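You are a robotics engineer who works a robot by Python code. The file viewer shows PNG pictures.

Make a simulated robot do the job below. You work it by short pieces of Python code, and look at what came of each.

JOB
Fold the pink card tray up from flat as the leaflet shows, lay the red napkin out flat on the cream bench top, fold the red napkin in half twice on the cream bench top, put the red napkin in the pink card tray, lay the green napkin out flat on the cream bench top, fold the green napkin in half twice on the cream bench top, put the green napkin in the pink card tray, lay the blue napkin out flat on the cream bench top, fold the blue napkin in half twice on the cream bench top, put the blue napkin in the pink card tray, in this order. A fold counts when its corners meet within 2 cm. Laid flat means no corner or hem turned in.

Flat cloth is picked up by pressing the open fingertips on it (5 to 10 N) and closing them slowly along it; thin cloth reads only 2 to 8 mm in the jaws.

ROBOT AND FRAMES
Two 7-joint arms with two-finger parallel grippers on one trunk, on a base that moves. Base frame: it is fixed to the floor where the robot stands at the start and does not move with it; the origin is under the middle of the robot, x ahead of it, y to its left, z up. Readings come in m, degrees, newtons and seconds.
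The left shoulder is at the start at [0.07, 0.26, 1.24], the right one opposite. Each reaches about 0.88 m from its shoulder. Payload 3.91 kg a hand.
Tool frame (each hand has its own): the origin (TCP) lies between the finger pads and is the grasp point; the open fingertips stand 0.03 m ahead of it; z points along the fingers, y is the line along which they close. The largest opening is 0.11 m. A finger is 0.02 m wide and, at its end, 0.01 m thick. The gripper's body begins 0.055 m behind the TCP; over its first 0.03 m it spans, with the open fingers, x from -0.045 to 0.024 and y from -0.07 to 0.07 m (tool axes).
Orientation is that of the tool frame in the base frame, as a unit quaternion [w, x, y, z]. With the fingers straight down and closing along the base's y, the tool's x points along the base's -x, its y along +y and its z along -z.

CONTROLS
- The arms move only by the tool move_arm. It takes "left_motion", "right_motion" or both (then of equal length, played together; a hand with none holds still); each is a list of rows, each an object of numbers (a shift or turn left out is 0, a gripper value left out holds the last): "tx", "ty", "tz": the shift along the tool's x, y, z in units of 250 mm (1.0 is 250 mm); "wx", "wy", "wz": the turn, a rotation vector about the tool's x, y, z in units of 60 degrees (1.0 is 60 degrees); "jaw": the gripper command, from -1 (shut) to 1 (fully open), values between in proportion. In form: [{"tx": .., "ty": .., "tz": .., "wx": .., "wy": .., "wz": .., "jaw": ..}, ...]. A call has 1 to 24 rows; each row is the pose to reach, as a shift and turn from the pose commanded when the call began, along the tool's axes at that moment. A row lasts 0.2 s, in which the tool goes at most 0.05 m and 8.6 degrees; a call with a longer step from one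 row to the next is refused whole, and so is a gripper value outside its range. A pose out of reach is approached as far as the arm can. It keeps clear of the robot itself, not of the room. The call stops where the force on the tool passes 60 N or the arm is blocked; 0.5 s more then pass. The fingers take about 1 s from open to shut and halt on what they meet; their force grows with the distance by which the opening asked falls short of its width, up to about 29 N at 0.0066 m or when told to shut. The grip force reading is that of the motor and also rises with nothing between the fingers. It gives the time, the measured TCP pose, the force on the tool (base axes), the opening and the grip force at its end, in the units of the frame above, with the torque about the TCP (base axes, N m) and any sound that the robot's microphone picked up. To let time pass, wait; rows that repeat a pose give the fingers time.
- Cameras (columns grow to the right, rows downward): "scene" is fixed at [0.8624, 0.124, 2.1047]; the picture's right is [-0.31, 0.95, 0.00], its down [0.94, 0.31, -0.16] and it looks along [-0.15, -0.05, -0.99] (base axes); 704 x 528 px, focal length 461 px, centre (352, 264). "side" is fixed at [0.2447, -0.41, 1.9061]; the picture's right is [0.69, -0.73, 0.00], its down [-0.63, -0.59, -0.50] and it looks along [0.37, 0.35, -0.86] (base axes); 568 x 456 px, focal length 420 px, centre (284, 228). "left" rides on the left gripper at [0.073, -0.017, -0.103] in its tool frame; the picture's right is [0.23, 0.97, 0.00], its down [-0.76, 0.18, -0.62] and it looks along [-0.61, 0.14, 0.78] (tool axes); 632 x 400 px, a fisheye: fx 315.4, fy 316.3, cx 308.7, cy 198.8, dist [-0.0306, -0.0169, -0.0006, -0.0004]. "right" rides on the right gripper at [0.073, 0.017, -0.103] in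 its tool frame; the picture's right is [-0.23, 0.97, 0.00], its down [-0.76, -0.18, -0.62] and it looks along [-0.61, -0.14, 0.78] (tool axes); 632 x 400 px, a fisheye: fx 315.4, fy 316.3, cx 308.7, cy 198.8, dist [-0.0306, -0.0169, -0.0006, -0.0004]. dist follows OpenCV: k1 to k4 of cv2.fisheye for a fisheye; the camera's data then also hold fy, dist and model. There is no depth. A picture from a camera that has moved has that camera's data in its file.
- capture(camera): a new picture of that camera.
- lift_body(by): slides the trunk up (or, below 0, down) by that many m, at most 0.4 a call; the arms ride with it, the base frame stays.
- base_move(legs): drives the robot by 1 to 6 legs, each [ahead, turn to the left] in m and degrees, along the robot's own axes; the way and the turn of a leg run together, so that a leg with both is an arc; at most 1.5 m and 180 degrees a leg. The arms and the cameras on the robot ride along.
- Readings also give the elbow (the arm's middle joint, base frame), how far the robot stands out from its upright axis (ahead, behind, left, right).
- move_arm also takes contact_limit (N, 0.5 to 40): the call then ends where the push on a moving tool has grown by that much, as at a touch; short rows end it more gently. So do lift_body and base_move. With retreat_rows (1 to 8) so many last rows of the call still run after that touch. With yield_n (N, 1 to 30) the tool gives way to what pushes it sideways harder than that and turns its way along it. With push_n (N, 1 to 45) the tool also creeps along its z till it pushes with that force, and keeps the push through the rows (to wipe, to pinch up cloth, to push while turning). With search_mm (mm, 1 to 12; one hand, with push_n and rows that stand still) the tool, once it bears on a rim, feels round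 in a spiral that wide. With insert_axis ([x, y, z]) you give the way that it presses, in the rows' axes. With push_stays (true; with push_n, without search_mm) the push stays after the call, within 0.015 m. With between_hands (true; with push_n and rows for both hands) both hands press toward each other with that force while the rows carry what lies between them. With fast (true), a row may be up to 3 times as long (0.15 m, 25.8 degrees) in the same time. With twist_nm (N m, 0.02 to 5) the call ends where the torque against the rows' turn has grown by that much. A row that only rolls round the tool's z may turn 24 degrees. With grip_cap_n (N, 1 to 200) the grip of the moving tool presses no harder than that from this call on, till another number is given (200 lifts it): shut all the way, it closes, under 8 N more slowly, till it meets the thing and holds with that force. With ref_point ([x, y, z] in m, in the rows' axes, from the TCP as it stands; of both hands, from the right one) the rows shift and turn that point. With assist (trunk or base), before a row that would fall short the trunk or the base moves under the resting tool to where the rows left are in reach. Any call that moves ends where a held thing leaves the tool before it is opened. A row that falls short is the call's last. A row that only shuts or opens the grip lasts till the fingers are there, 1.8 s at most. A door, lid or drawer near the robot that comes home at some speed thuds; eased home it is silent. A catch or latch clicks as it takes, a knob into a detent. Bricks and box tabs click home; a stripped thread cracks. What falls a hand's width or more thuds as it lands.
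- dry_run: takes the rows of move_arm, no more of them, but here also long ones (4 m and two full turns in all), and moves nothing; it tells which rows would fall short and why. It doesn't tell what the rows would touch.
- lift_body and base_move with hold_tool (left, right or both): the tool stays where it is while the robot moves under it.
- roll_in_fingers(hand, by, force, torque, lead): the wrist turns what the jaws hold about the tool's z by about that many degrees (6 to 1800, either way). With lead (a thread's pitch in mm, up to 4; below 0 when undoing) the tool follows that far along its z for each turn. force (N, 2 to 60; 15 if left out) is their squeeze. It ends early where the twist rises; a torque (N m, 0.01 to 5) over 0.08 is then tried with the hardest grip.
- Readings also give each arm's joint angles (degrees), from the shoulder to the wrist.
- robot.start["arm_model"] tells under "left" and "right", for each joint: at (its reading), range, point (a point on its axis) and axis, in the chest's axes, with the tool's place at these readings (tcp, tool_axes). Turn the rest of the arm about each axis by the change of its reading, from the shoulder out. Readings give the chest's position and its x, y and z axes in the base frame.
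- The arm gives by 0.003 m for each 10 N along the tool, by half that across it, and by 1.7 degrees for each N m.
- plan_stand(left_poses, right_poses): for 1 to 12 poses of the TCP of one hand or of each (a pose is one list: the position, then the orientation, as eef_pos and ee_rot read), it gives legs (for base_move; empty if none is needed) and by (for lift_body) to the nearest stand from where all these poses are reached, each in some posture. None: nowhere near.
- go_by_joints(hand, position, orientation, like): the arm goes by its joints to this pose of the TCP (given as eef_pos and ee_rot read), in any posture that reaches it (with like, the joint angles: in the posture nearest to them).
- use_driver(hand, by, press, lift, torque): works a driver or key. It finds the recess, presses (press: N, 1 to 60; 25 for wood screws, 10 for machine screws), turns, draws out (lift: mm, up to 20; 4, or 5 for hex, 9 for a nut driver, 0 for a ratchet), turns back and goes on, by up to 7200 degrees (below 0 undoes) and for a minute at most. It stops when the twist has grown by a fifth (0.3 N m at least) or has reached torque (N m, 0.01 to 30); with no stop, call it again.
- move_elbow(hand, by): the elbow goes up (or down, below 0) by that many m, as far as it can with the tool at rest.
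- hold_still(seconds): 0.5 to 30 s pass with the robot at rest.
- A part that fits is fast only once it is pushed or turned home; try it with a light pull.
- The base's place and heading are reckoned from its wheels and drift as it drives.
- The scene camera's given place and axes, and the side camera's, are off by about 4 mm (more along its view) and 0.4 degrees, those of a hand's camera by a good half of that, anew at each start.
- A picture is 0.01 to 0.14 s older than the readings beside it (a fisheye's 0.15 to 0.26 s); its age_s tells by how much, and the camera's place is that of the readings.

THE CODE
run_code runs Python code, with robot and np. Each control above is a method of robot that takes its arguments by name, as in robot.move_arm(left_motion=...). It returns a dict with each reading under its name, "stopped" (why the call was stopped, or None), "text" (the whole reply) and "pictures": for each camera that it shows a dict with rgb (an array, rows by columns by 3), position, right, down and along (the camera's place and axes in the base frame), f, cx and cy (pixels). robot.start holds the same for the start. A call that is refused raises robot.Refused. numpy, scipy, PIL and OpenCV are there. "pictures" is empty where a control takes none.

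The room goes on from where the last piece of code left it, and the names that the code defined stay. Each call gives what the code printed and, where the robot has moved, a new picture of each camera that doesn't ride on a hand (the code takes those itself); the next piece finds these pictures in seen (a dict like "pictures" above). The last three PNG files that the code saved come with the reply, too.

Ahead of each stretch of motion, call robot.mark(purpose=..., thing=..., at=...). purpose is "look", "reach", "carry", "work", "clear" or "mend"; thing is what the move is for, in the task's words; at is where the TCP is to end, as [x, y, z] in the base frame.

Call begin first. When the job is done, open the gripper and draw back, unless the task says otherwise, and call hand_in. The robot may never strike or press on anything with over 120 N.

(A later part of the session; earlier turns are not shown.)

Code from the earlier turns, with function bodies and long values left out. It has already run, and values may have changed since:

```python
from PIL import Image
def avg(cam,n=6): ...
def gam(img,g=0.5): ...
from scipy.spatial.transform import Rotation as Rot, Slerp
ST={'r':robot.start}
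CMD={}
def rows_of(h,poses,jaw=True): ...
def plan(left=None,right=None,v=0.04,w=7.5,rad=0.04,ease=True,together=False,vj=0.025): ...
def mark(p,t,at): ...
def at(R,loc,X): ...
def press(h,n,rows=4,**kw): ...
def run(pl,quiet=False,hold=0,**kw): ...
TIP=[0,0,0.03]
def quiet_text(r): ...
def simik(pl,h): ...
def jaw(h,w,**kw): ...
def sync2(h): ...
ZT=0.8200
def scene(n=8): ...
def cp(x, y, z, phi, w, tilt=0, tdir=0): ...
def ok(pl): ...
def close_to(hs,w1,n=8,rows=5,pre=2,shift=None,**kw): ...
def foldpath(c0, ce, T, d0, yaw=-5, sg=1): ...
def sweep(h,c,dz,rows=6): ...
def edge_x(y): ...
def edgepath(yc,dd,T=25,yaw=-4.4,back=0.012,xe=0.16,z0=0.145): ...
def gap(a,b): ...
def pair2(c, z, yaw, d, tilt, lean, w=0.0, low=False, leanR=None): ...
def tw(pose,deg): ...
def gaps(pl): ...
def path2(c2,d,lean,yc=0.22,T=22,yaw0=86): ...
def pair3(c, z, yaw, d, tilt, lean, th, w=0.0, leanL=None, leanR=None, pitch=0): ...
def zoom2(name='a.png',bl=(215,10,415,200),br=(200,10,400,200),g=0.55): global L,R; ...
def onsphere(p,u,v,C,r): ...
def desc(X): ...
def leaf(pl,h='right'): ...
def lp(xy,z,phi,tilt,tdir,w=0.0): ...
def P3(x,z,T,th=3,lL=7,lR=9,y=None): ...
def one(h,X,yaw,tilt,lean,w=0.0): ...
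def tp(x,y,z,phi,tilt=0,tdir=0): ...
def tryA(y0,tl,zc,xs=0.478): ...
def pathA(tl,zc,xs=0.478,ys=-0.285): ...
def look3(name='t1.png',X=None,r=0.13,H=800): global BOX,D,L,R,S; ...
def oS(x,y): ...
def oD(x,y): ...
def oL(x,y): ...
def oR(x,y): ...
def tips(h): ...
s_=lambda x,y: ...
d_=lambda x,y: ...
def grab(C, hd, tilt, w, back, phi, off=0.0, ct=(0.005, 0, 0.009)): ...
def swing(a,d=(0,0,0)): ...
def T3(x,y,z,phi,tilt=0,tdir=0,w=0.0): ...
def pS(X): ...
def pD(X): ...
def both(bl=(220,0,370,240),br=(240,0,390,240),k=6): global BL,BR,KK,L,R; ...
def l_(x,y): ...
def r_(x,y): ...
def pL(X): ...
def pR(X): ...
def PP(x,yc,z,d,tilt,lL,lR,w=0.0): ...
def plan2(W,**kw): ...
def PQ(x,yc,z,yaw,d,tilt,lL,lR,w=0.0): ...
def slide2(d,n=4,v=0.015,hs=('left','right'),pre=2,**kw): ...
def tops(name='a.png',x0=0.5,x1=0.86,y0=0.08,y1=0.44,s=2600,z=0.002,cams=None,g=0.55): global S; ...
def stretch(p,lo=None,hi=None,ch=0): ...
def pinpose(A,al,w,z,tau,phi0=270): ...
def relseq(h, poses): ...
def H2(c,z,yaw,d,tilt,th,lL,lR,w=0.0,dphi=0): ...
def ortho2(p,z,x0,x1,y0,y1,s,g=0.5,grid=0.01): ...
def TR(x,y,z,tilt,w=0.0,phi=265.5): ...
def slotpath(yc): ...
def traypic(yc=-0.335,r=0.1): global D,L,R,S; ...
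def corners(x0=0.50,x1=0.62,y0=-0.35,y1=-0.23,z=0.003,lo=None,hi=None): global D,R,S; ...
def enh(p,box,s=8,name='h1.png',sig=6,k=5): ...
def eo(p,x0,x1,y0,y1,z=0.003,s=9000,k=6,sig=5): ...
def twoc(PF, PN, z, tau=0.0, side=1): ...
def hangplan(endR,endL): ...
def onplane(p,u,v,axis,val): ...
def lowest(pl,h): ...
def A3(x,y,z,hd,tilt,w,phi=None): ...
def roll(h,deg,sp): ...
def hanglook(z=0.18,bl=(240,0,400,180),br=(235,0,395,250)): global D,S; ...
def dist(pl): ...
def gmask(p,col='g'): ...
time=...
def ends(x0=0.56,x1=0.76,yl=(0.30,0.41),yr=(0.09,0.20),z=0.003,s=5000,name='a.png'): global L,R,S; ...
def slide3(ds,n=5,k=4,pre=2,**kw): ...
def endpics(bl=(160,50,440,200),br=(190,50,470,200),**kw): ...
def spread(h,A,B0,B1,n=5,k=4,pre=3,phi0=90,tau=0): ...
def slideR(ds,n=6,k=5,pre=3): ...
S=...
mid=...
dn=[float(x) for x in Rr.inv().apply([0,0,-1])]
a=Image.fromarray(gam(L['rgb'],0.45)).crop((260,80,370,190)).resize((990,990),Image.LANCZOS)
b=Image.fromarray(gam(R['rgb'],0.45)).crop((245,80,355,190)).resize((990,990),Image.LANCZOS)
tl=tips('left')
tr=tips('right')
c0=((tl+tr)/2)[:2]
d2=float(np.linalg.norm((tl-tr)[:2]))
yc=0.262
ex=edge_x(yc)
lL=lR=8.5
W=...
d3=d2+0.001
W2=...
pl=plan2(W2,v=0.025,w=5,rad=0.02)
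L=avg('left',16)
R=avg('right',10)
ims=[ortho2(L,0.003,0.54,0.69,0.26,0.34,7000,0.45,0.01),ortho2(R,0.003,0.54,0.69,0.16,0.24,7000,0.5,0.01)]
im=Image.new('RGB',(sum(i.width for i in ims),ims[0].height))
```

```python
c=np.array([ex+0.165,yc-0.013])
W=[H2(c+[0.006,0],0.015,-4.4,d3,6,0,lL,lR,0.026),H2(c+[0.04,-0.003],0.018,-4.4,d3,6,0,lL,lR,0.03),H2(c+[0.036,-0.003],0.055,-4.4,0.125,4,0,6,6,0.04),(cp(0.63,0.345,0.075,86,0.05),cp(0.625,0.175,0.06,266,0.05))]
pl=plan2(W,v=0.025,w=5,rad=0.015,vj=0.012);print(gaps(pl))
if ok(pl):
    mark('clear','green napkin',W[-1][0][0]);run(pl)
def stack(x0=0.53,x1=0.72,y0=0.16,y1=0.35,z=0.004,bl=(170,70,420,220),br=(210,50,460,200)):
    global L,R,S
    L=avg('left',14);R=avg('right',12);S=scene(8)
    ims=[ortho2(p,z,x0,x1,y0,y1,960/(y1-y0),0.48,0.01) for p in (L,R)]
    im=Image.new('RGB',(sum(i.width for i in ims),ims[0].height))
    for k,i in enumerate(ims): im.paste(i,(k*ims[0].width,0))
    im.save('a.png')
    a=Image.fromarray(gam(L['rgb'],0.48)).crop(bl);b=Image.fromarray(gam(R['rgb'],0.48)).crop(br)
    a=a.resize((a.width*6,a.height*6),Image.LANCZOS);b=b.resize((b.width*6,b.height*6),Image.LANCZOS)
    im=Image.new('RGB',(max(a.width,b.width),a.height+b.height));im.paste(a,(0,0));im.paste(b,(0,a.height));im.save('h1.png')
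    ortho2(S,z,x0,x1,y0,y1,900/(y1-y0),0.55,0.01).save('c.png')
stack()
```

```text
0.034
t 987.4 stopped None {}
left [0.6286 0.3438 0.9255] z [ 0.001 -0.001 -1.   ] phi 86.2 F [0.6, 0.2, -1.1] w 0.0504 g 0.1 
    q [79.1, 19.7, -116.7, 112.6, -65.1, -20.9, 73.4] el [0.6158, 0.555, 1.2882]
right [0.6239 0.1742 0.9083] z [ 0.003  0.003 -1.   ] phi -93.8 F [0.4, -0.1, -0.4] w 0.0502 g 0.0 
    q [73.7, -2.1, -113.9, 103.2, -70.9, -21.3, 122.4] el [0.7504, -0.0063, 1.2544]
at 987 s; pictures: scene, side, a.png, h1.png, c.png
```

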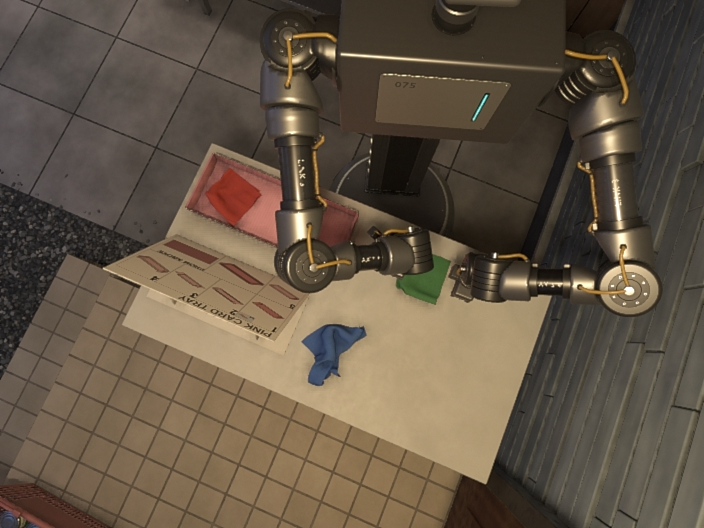

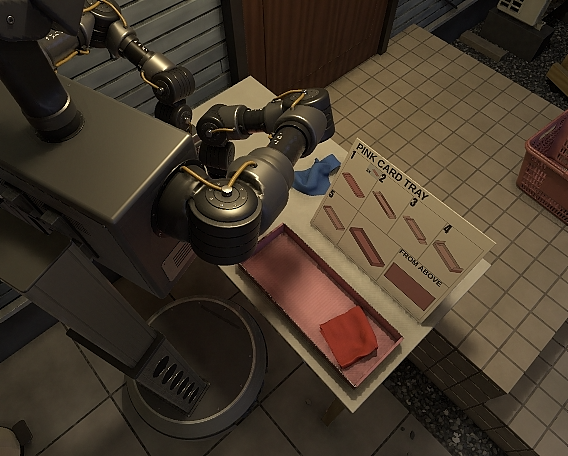

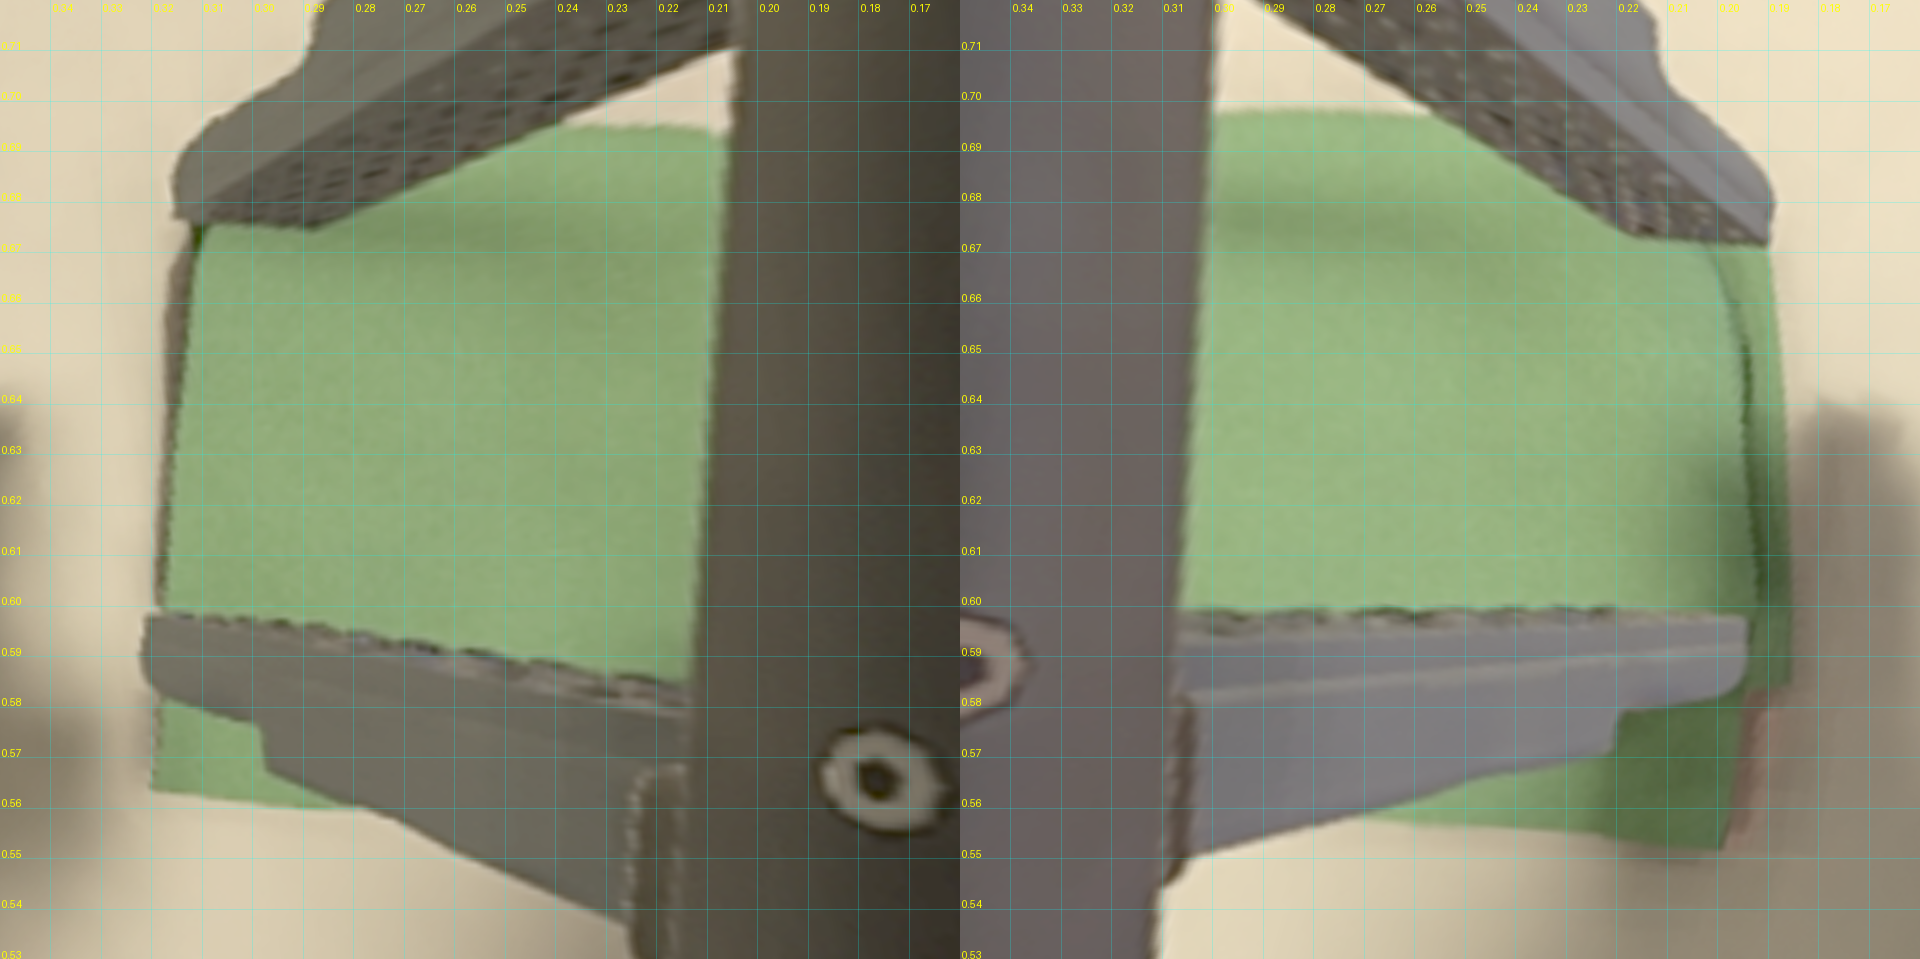

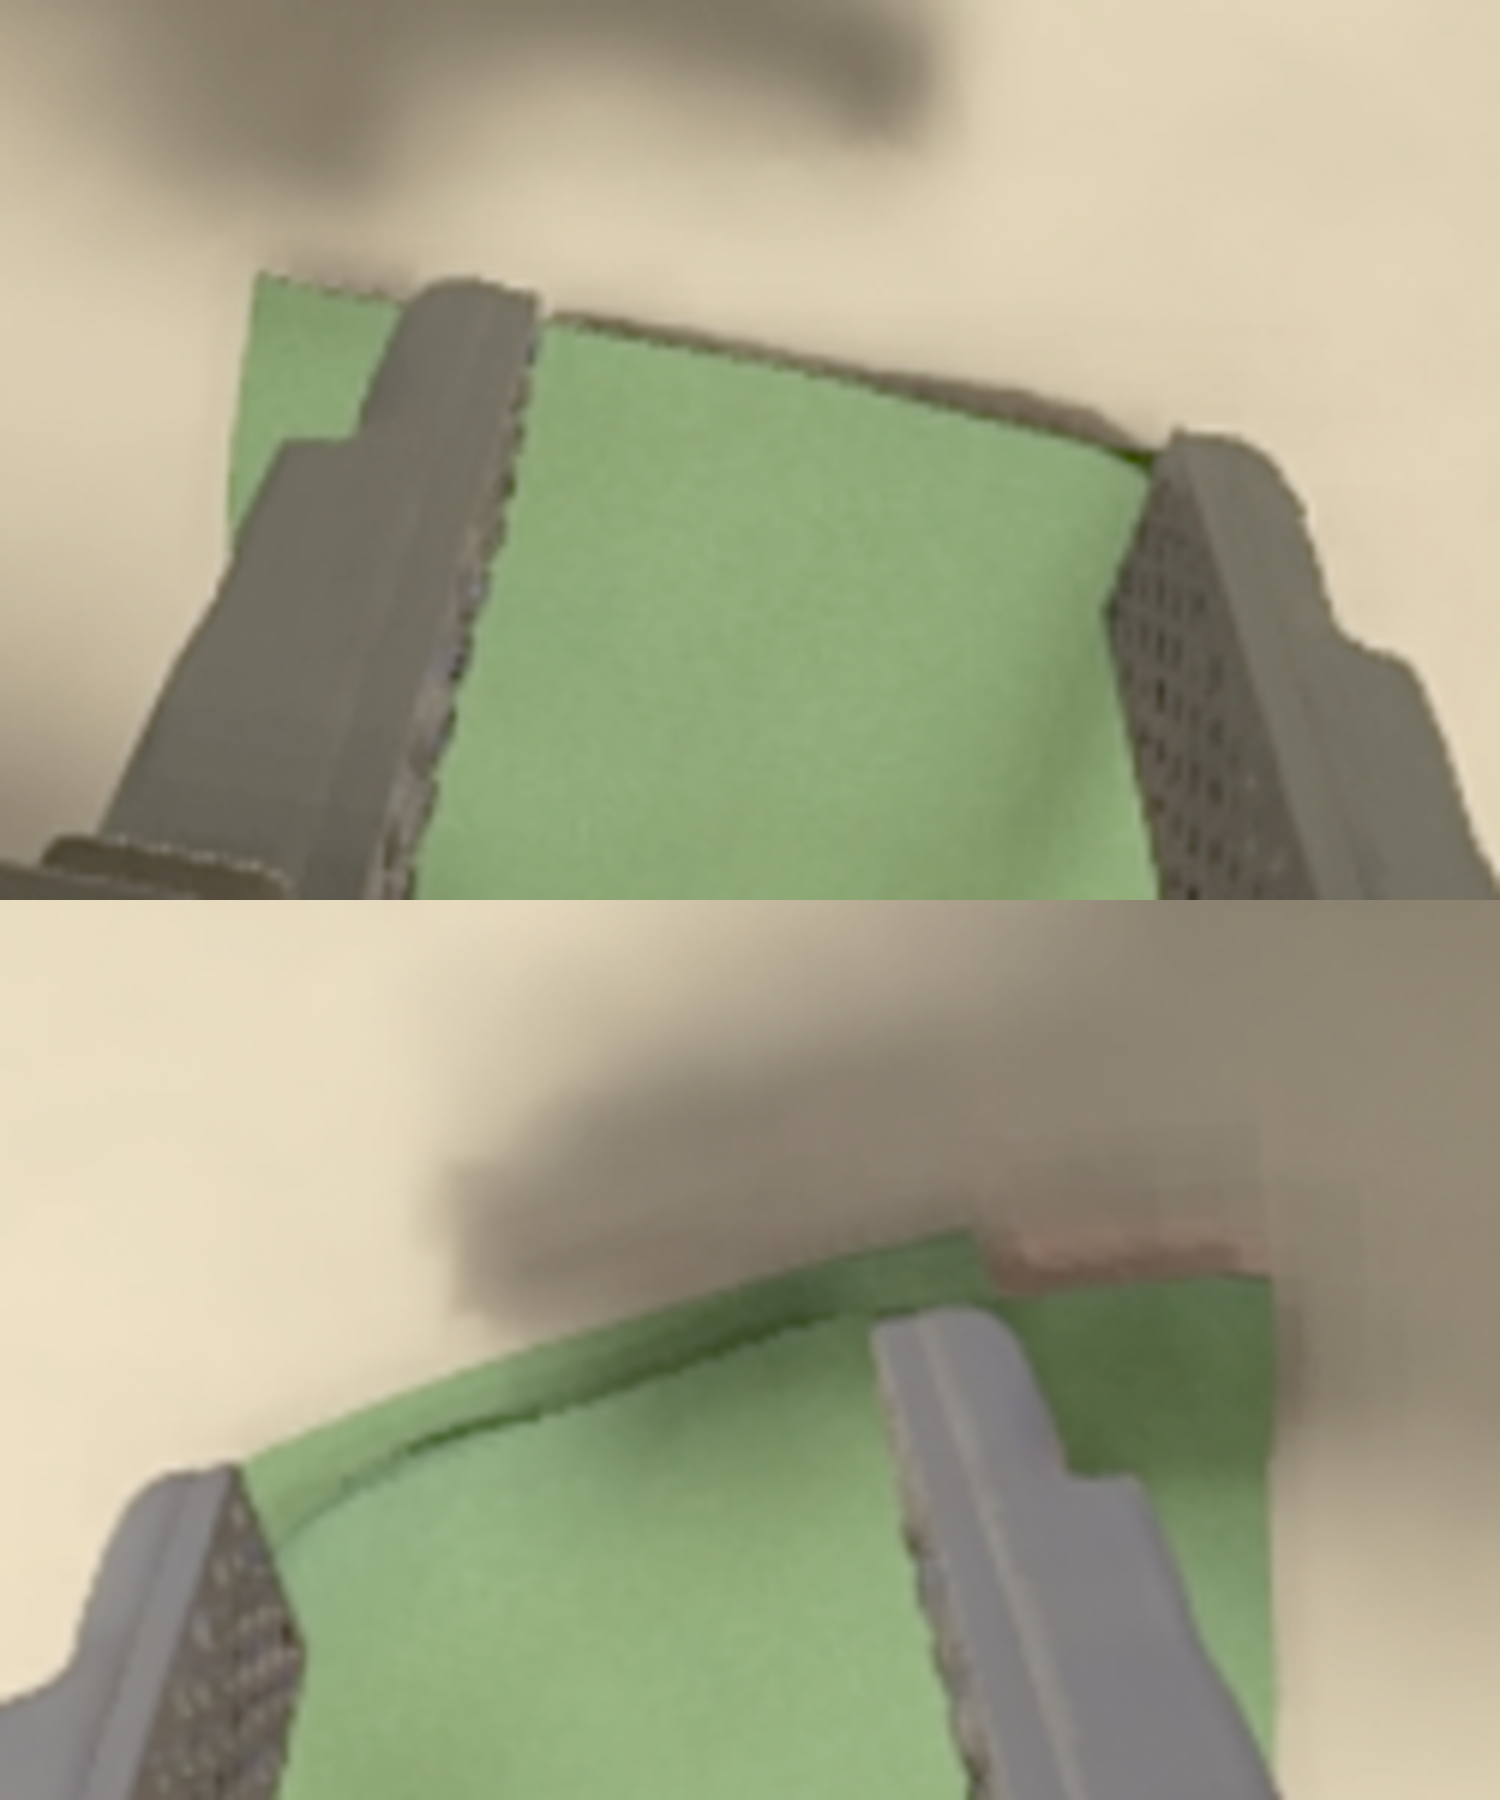

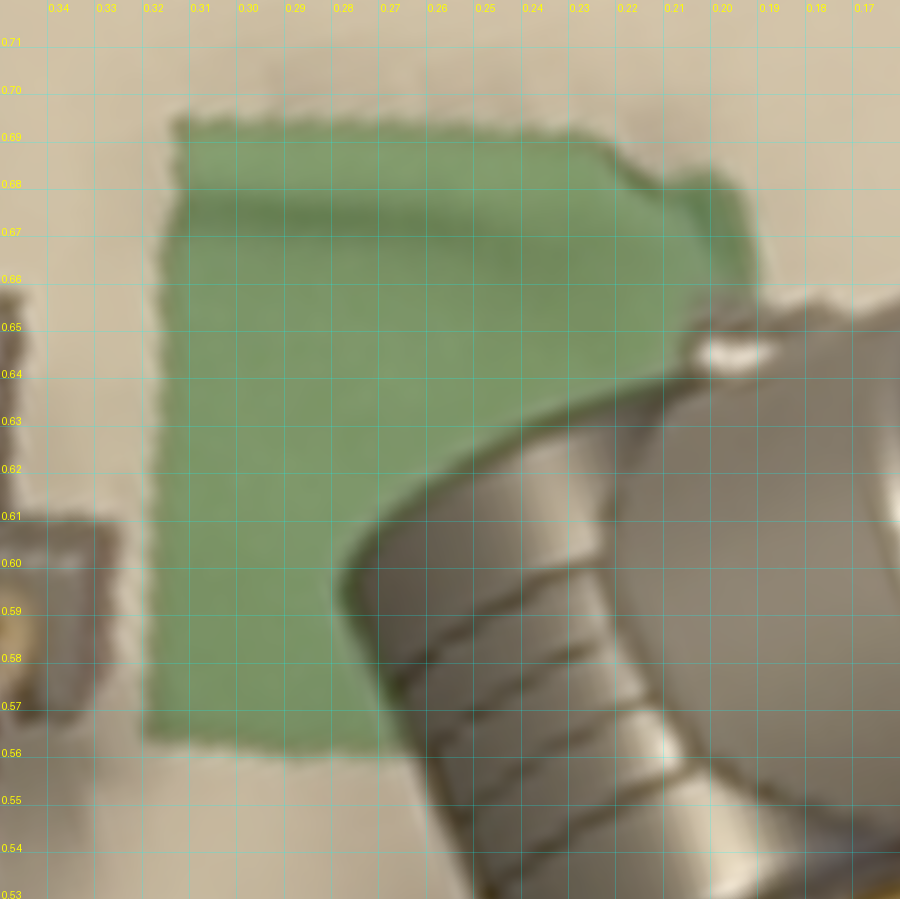

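```python
b=cp(0.620,0.180,0.011,272,0.037)
for ln,yl in ((20,0.268),(20,0.275),(24,0.275)):
    a=cp(0.622,yl,0.016,86,0.025,ln,-94)
    pl=plan(left=[cp(0.624,yl+0.025,0.045,86,0.035,ln-5,-94),a],right=[cp(0.621,0.178,0.035,270,0.04),b],together=True,v=0.025,w=6,rad=0.015)
    g=gap(cp(0.646,yl-0.004,0.004,89,0.025,ln,-91),cp(0.620,0.180,0.002,272,0.037))
    print(ln,yl,gaps(pl),g,simik(pl,'left')[0].max())
    if min(g,gaps(pl))>=0.02 and ok(pl):
        mark('mend','green napkin',b[0]);run(pl);LN2,YL=ln,yl
        R=avg('right',14);L=avg('left',8)
        ortho2(R,0.004,0.545,0.70,0.165,0.225,10000,0.45,0.005).rotate(90,expand=True).save('a.png')
        Image.fromarray(gam(R['rgb'],0.45)).crop((190,80,500,180)).resize((1860,600),Image.LANCZOS).save('h1.png');print(tips('right'),tips('left'));break
```

```text
20 0.268 0.023 0.023281811068504688 0.58
t 989.4 stopped None {}
left [0.6221 0.2776 0.8648] z [-0.025 -0.343 -0.939] phi 85.9 F [0.1, 0.9, -0.6] w 0.0303 g 0.1 
    q [66.6, 23.7, -112.9, 103.4, -44.5, -16.7, 52.6] el [0.5787, 0.572, 1.2192]
right [0.6186 0.1796 0.8607] z [-0.001 -0.004 -1.   ] phi -88.2 F [0.6, 0.1, -0.3] w 0.0371 g 0.2 
    q [68.6, -3.6, -117.4, 94.8, -66.0, -23.4, 110.2] el [0.7356, 0.0009, 1.221]
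[0.6186 0.1795 0.8307] [0.6214 0.2673 0.8366]
at 989 s; pictures: scene, side, a.png, h1.png
```

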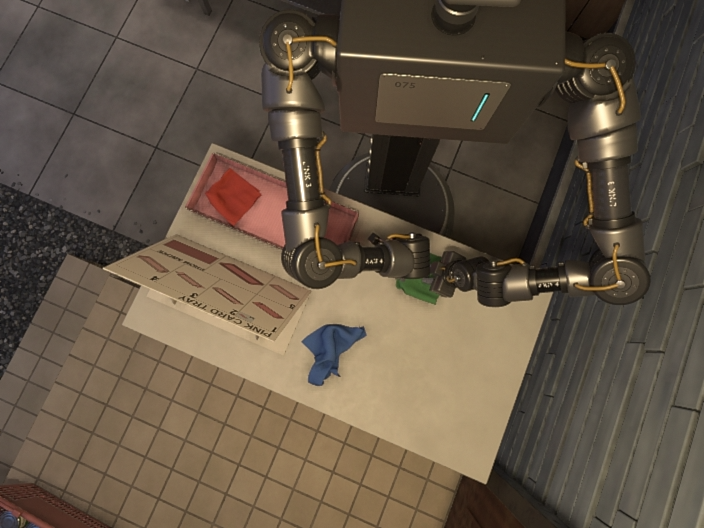

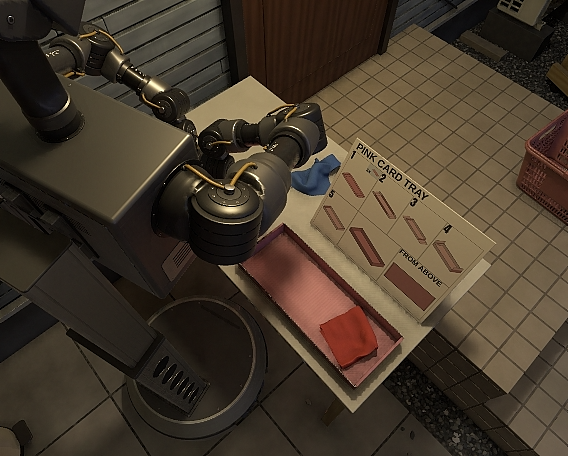

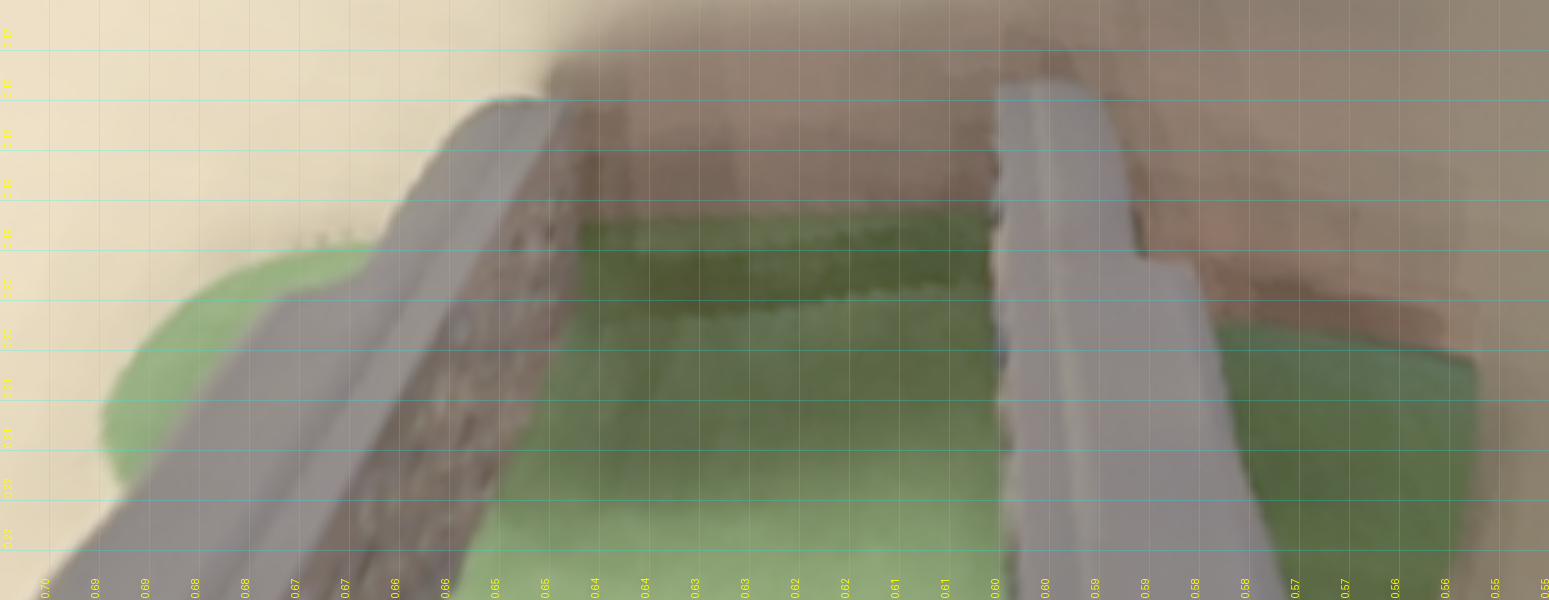

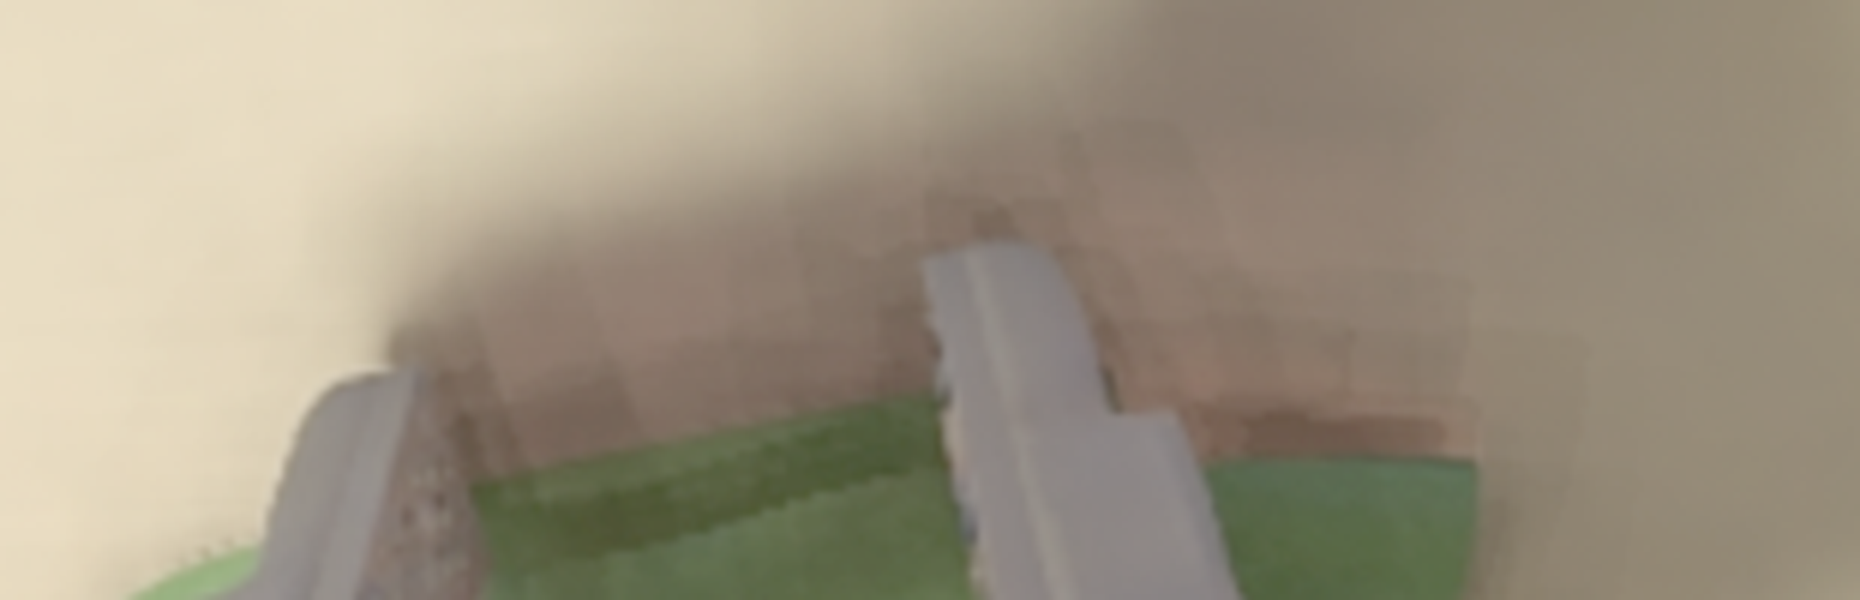

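```python
a=cp(0.622,0.268,0.008,86,0.025,20,-94)
pl=plan(left=[cp(0.622,0.268,0.012,86,0.025,20,-94),a],right=[cp(0.6205,0.1785,0.007,272,0.037),cp(0.6205,0.1803,0.004,272,0.037)],together=True,v=0.005,rad=0.001,ease=False)
run(pl,quiet=True)
r=press('right',7,4,push_stays=True)
print(tips('right'),tips('left'),ST['r']['right_contact_force'],ST['r']['right_wrist_torque'],ST['r']['left_contact_force'])
R=avg('right',14);L=avg('left',8)
ortho2(R,0.004,0.545,0.70,0.165,0.225,10000,0.45,0.005).rotate(90,expand=True).save('a.png')
Image.fromarray(gam(R['rgb'],0.45)).crop((190,80,500,180)).resize((1860,600),Image.LANCZOS).save('h1.png')
```

```text
>> stops so far: 2, the hardest at 84 N
[0.6195 0.1788 0.8212] [0.6214 0.2669 0.8301] [0.9, -0.9, 9.1] [0.04, 0.12, 0.01] [0.0, 0.5, 0.4]
at 991 s; pictures: scene, side, a.png, h1.png
```

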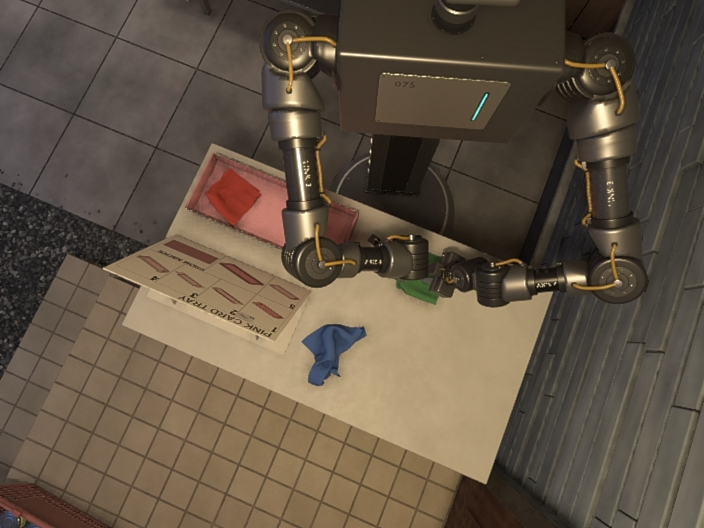

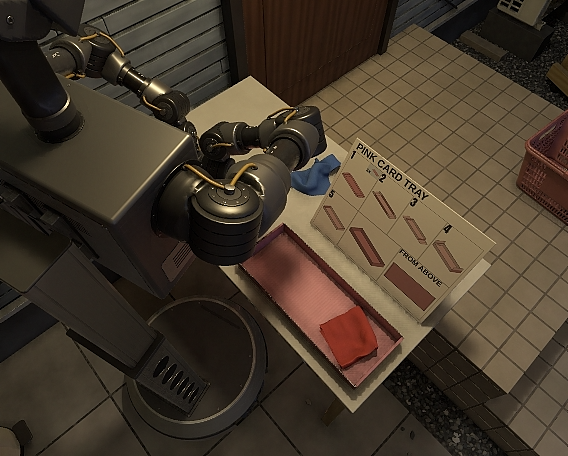

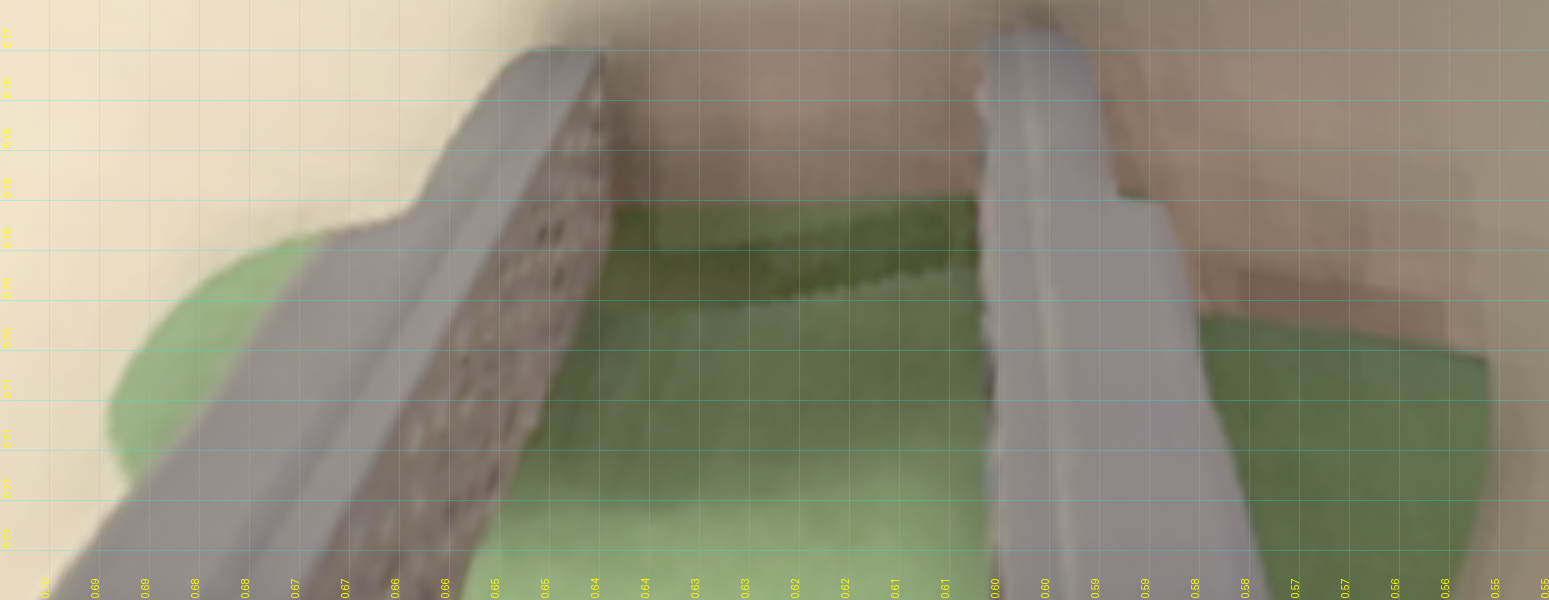

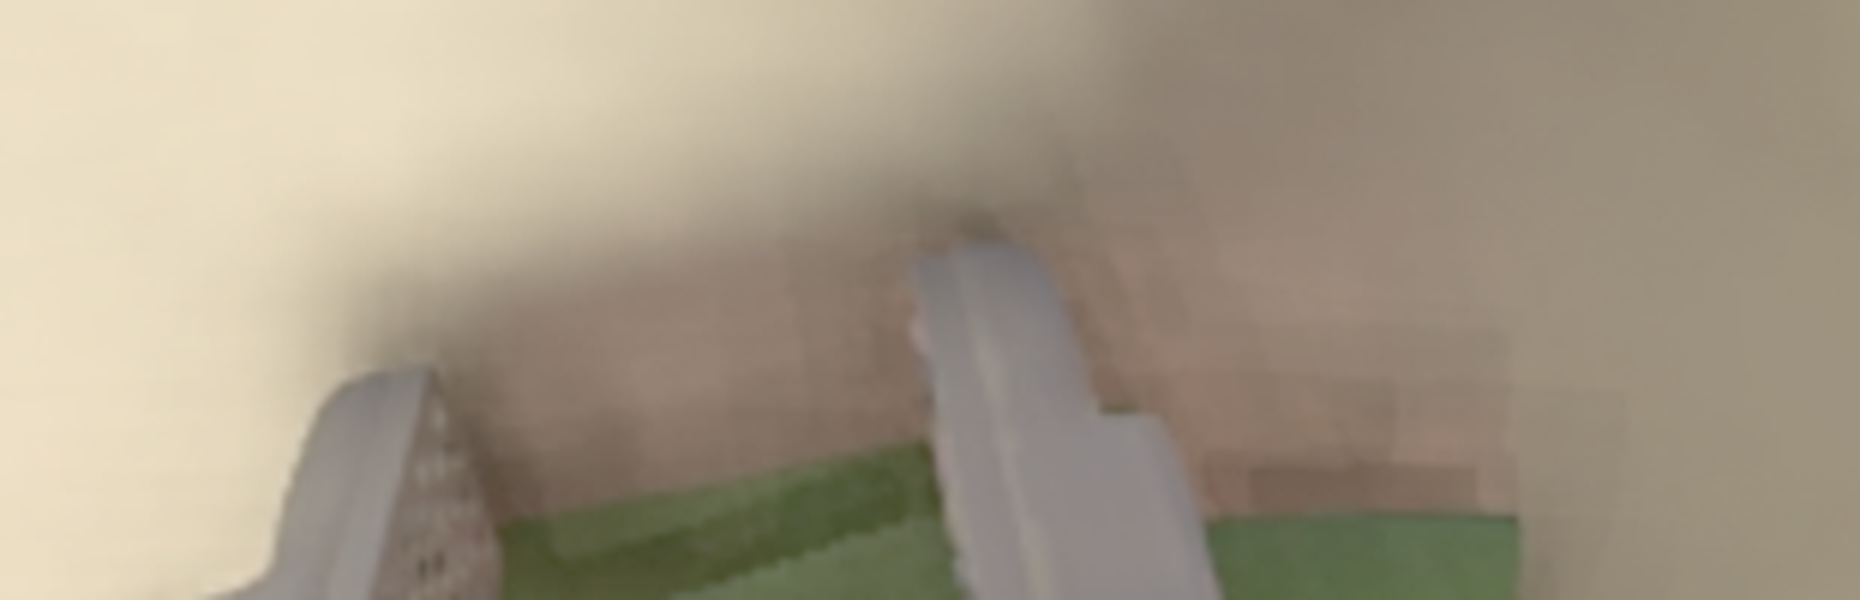

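```python
def lslide(dx,dy,dphi=0,n=3,k=3,pre=3):
    p,Rr,w=CMD['left'];X=p+Rr.apply(TIP);seq=[(p,Rr,w)]*pre
    for i in range(k):
        f=(i+1)/k;R2=Rot.from_euler('z',dphi*f,degrees=True)*Rr;seq.append((at(R2,TIP,X+np.array([dx,dy,0])*f),R2,w))
    r=robot.move_arm(left_motion=rows_of('left',seq,jaw=False),push_n=n,insert_axis=[float(x) for x in Rr.inv().apply([0,0,-1])]);ST['r']=r;sync2('left')
    print(quiet_text(r),tips('left'),tips('right'),r['left_contact_force'],r['right_contact_force'],r['right_wrist_torque'])
def two(x0=0.545,x1=0.72):
    global L,R
    R=avg('right',12);L=avg('left',12)
    a=ortho2(R,0.004,x0,x1,0.165,0.225,9000,0.45,0.01);b=ortho2(L,0.004,x0,x1,0.275,0.335,9000,0.45,0.01)
    im=Image.new('RGB',(a.width*2,a.height));im.paste(b,(0,0));im.paste(a,(a.width,0));im.save('a.png')
mark('mend','green napkin',CMD['left'][0]+[0.024,0,0])
lslide(0.013,-0.001,1,n=3,k=3,pre=5);two()
```

```text
[] [0.6353 0.2654 0.8262] [0.6194 0.1788 0.8213] [-0.1, -0.2, 3.8] [1.1, -1.0, 5.3] [0.08, 0.08, 0.0]
at 994 s; pictures: scene, side, a.png
```

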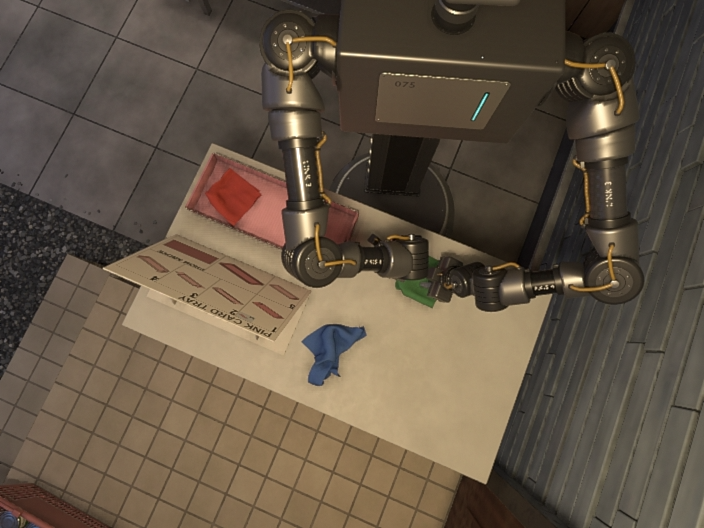

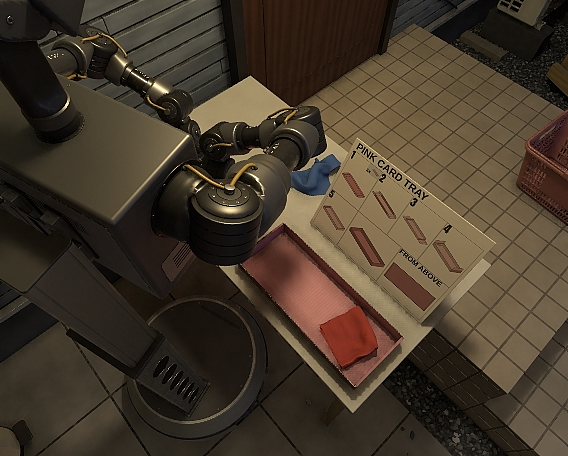

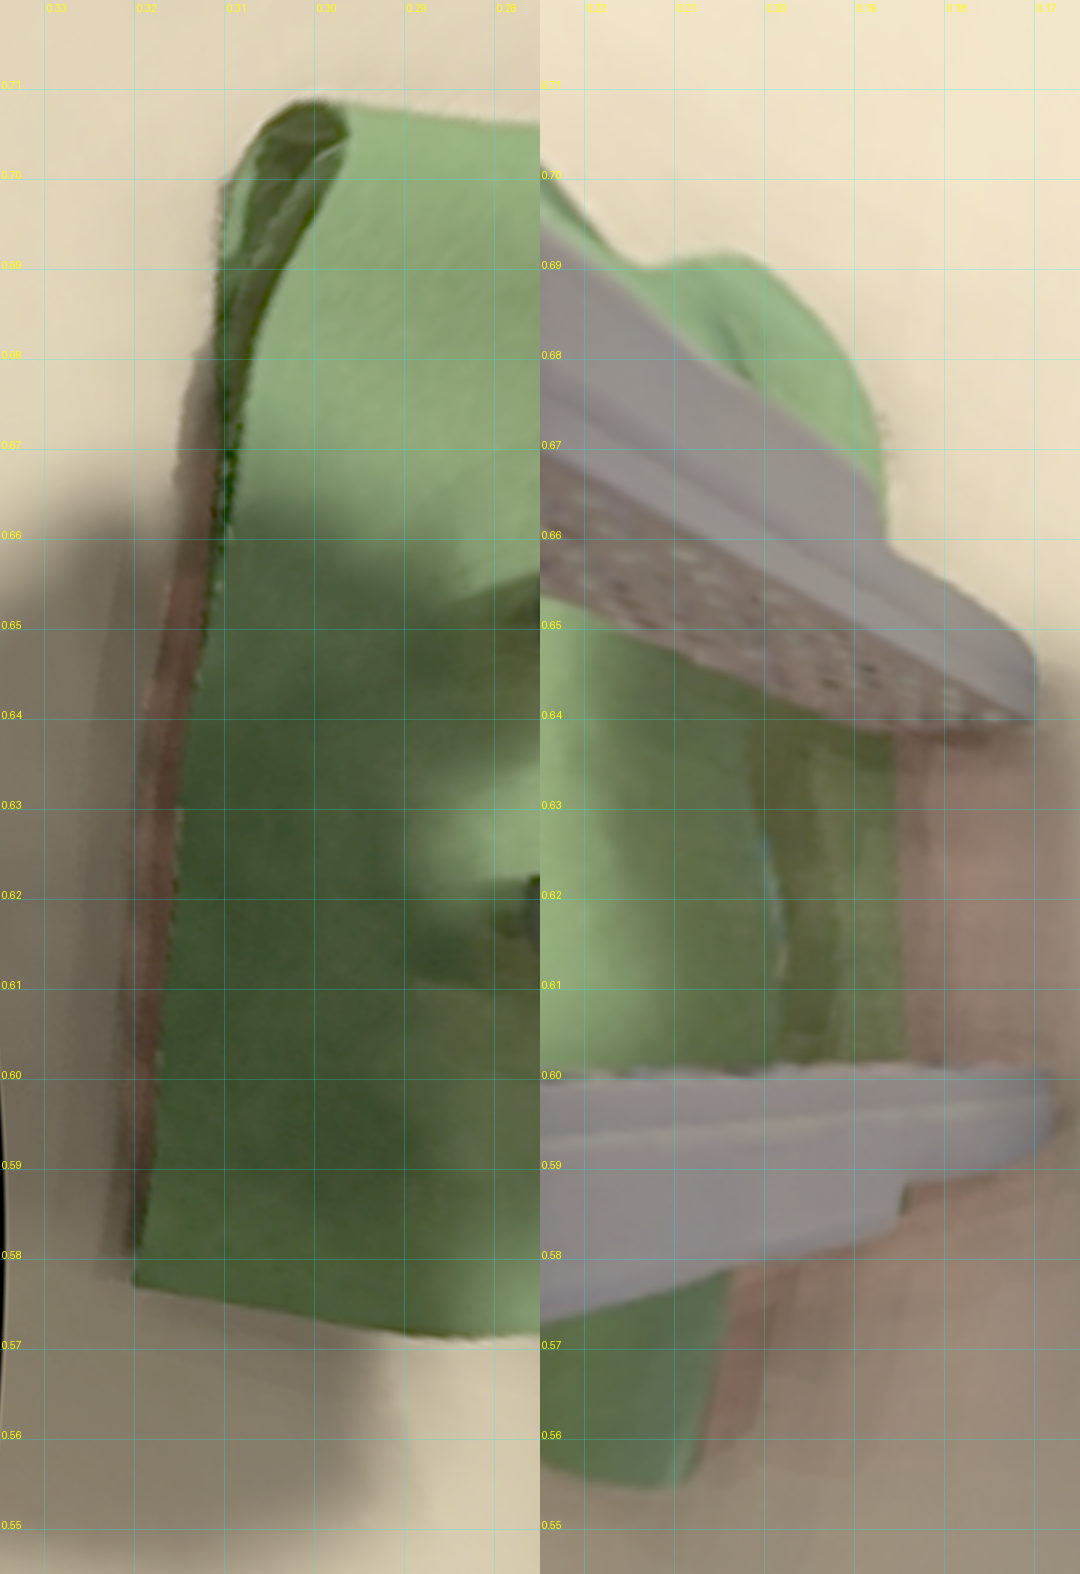

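```python
sync2('left');sync2('right')
A=(0.592,0.180)
b=pinpose(A,28,0.040,0.016,2.5)
pl=plan(left=[cp(0.6353,0.267,0.022,87,0.025,20,-93),cp(0.63,0.32,0.045,78,0.035,10,-100),cp(0.622,0.36,0.05,68,0.04)],right=[cp(0.6194,0.178,0.018,272,0.037),pinpose((0.593,0.178),12,0.039,0.021,1),b],together=True,v=0.025,w=6,rad=0.01)
print(gaps(pl))
if ok(pl) and gaps(pl)>=0.02:
    mark('mend','green napkin',b[0]);run(pl)
stack(bl=(170,90,420,240),br=(200,70,500,200))
```

```text
0.025
t 996.4 stopped None {}
left [0.6217 0.3605 0.8998] z [ 0.005  0.003 -1.   ] phi 68.1 F [0.6, -0.2, 0.1] w 0.0396 g 0.0 
    q [77.0, 21.4, -119.6, 110.9, -61.5, -23.5, 51.6] el [0.6079, 0.5658, 1.2773]
right [0.6159 0.194  0.8654] z [ 0.041  0.029 -0.999] phi -61.7 F [1.0, 0.1, 0.4] w 0.0399 g 0.1 
    q [70.7, -6.3, -120.4, 96.1, -63.4, -24.7, 87.5] el [0.7334, 0.0168, 1.2373]
at 996 s; pictures: scene, side, a.png, h1.png, c.png
```

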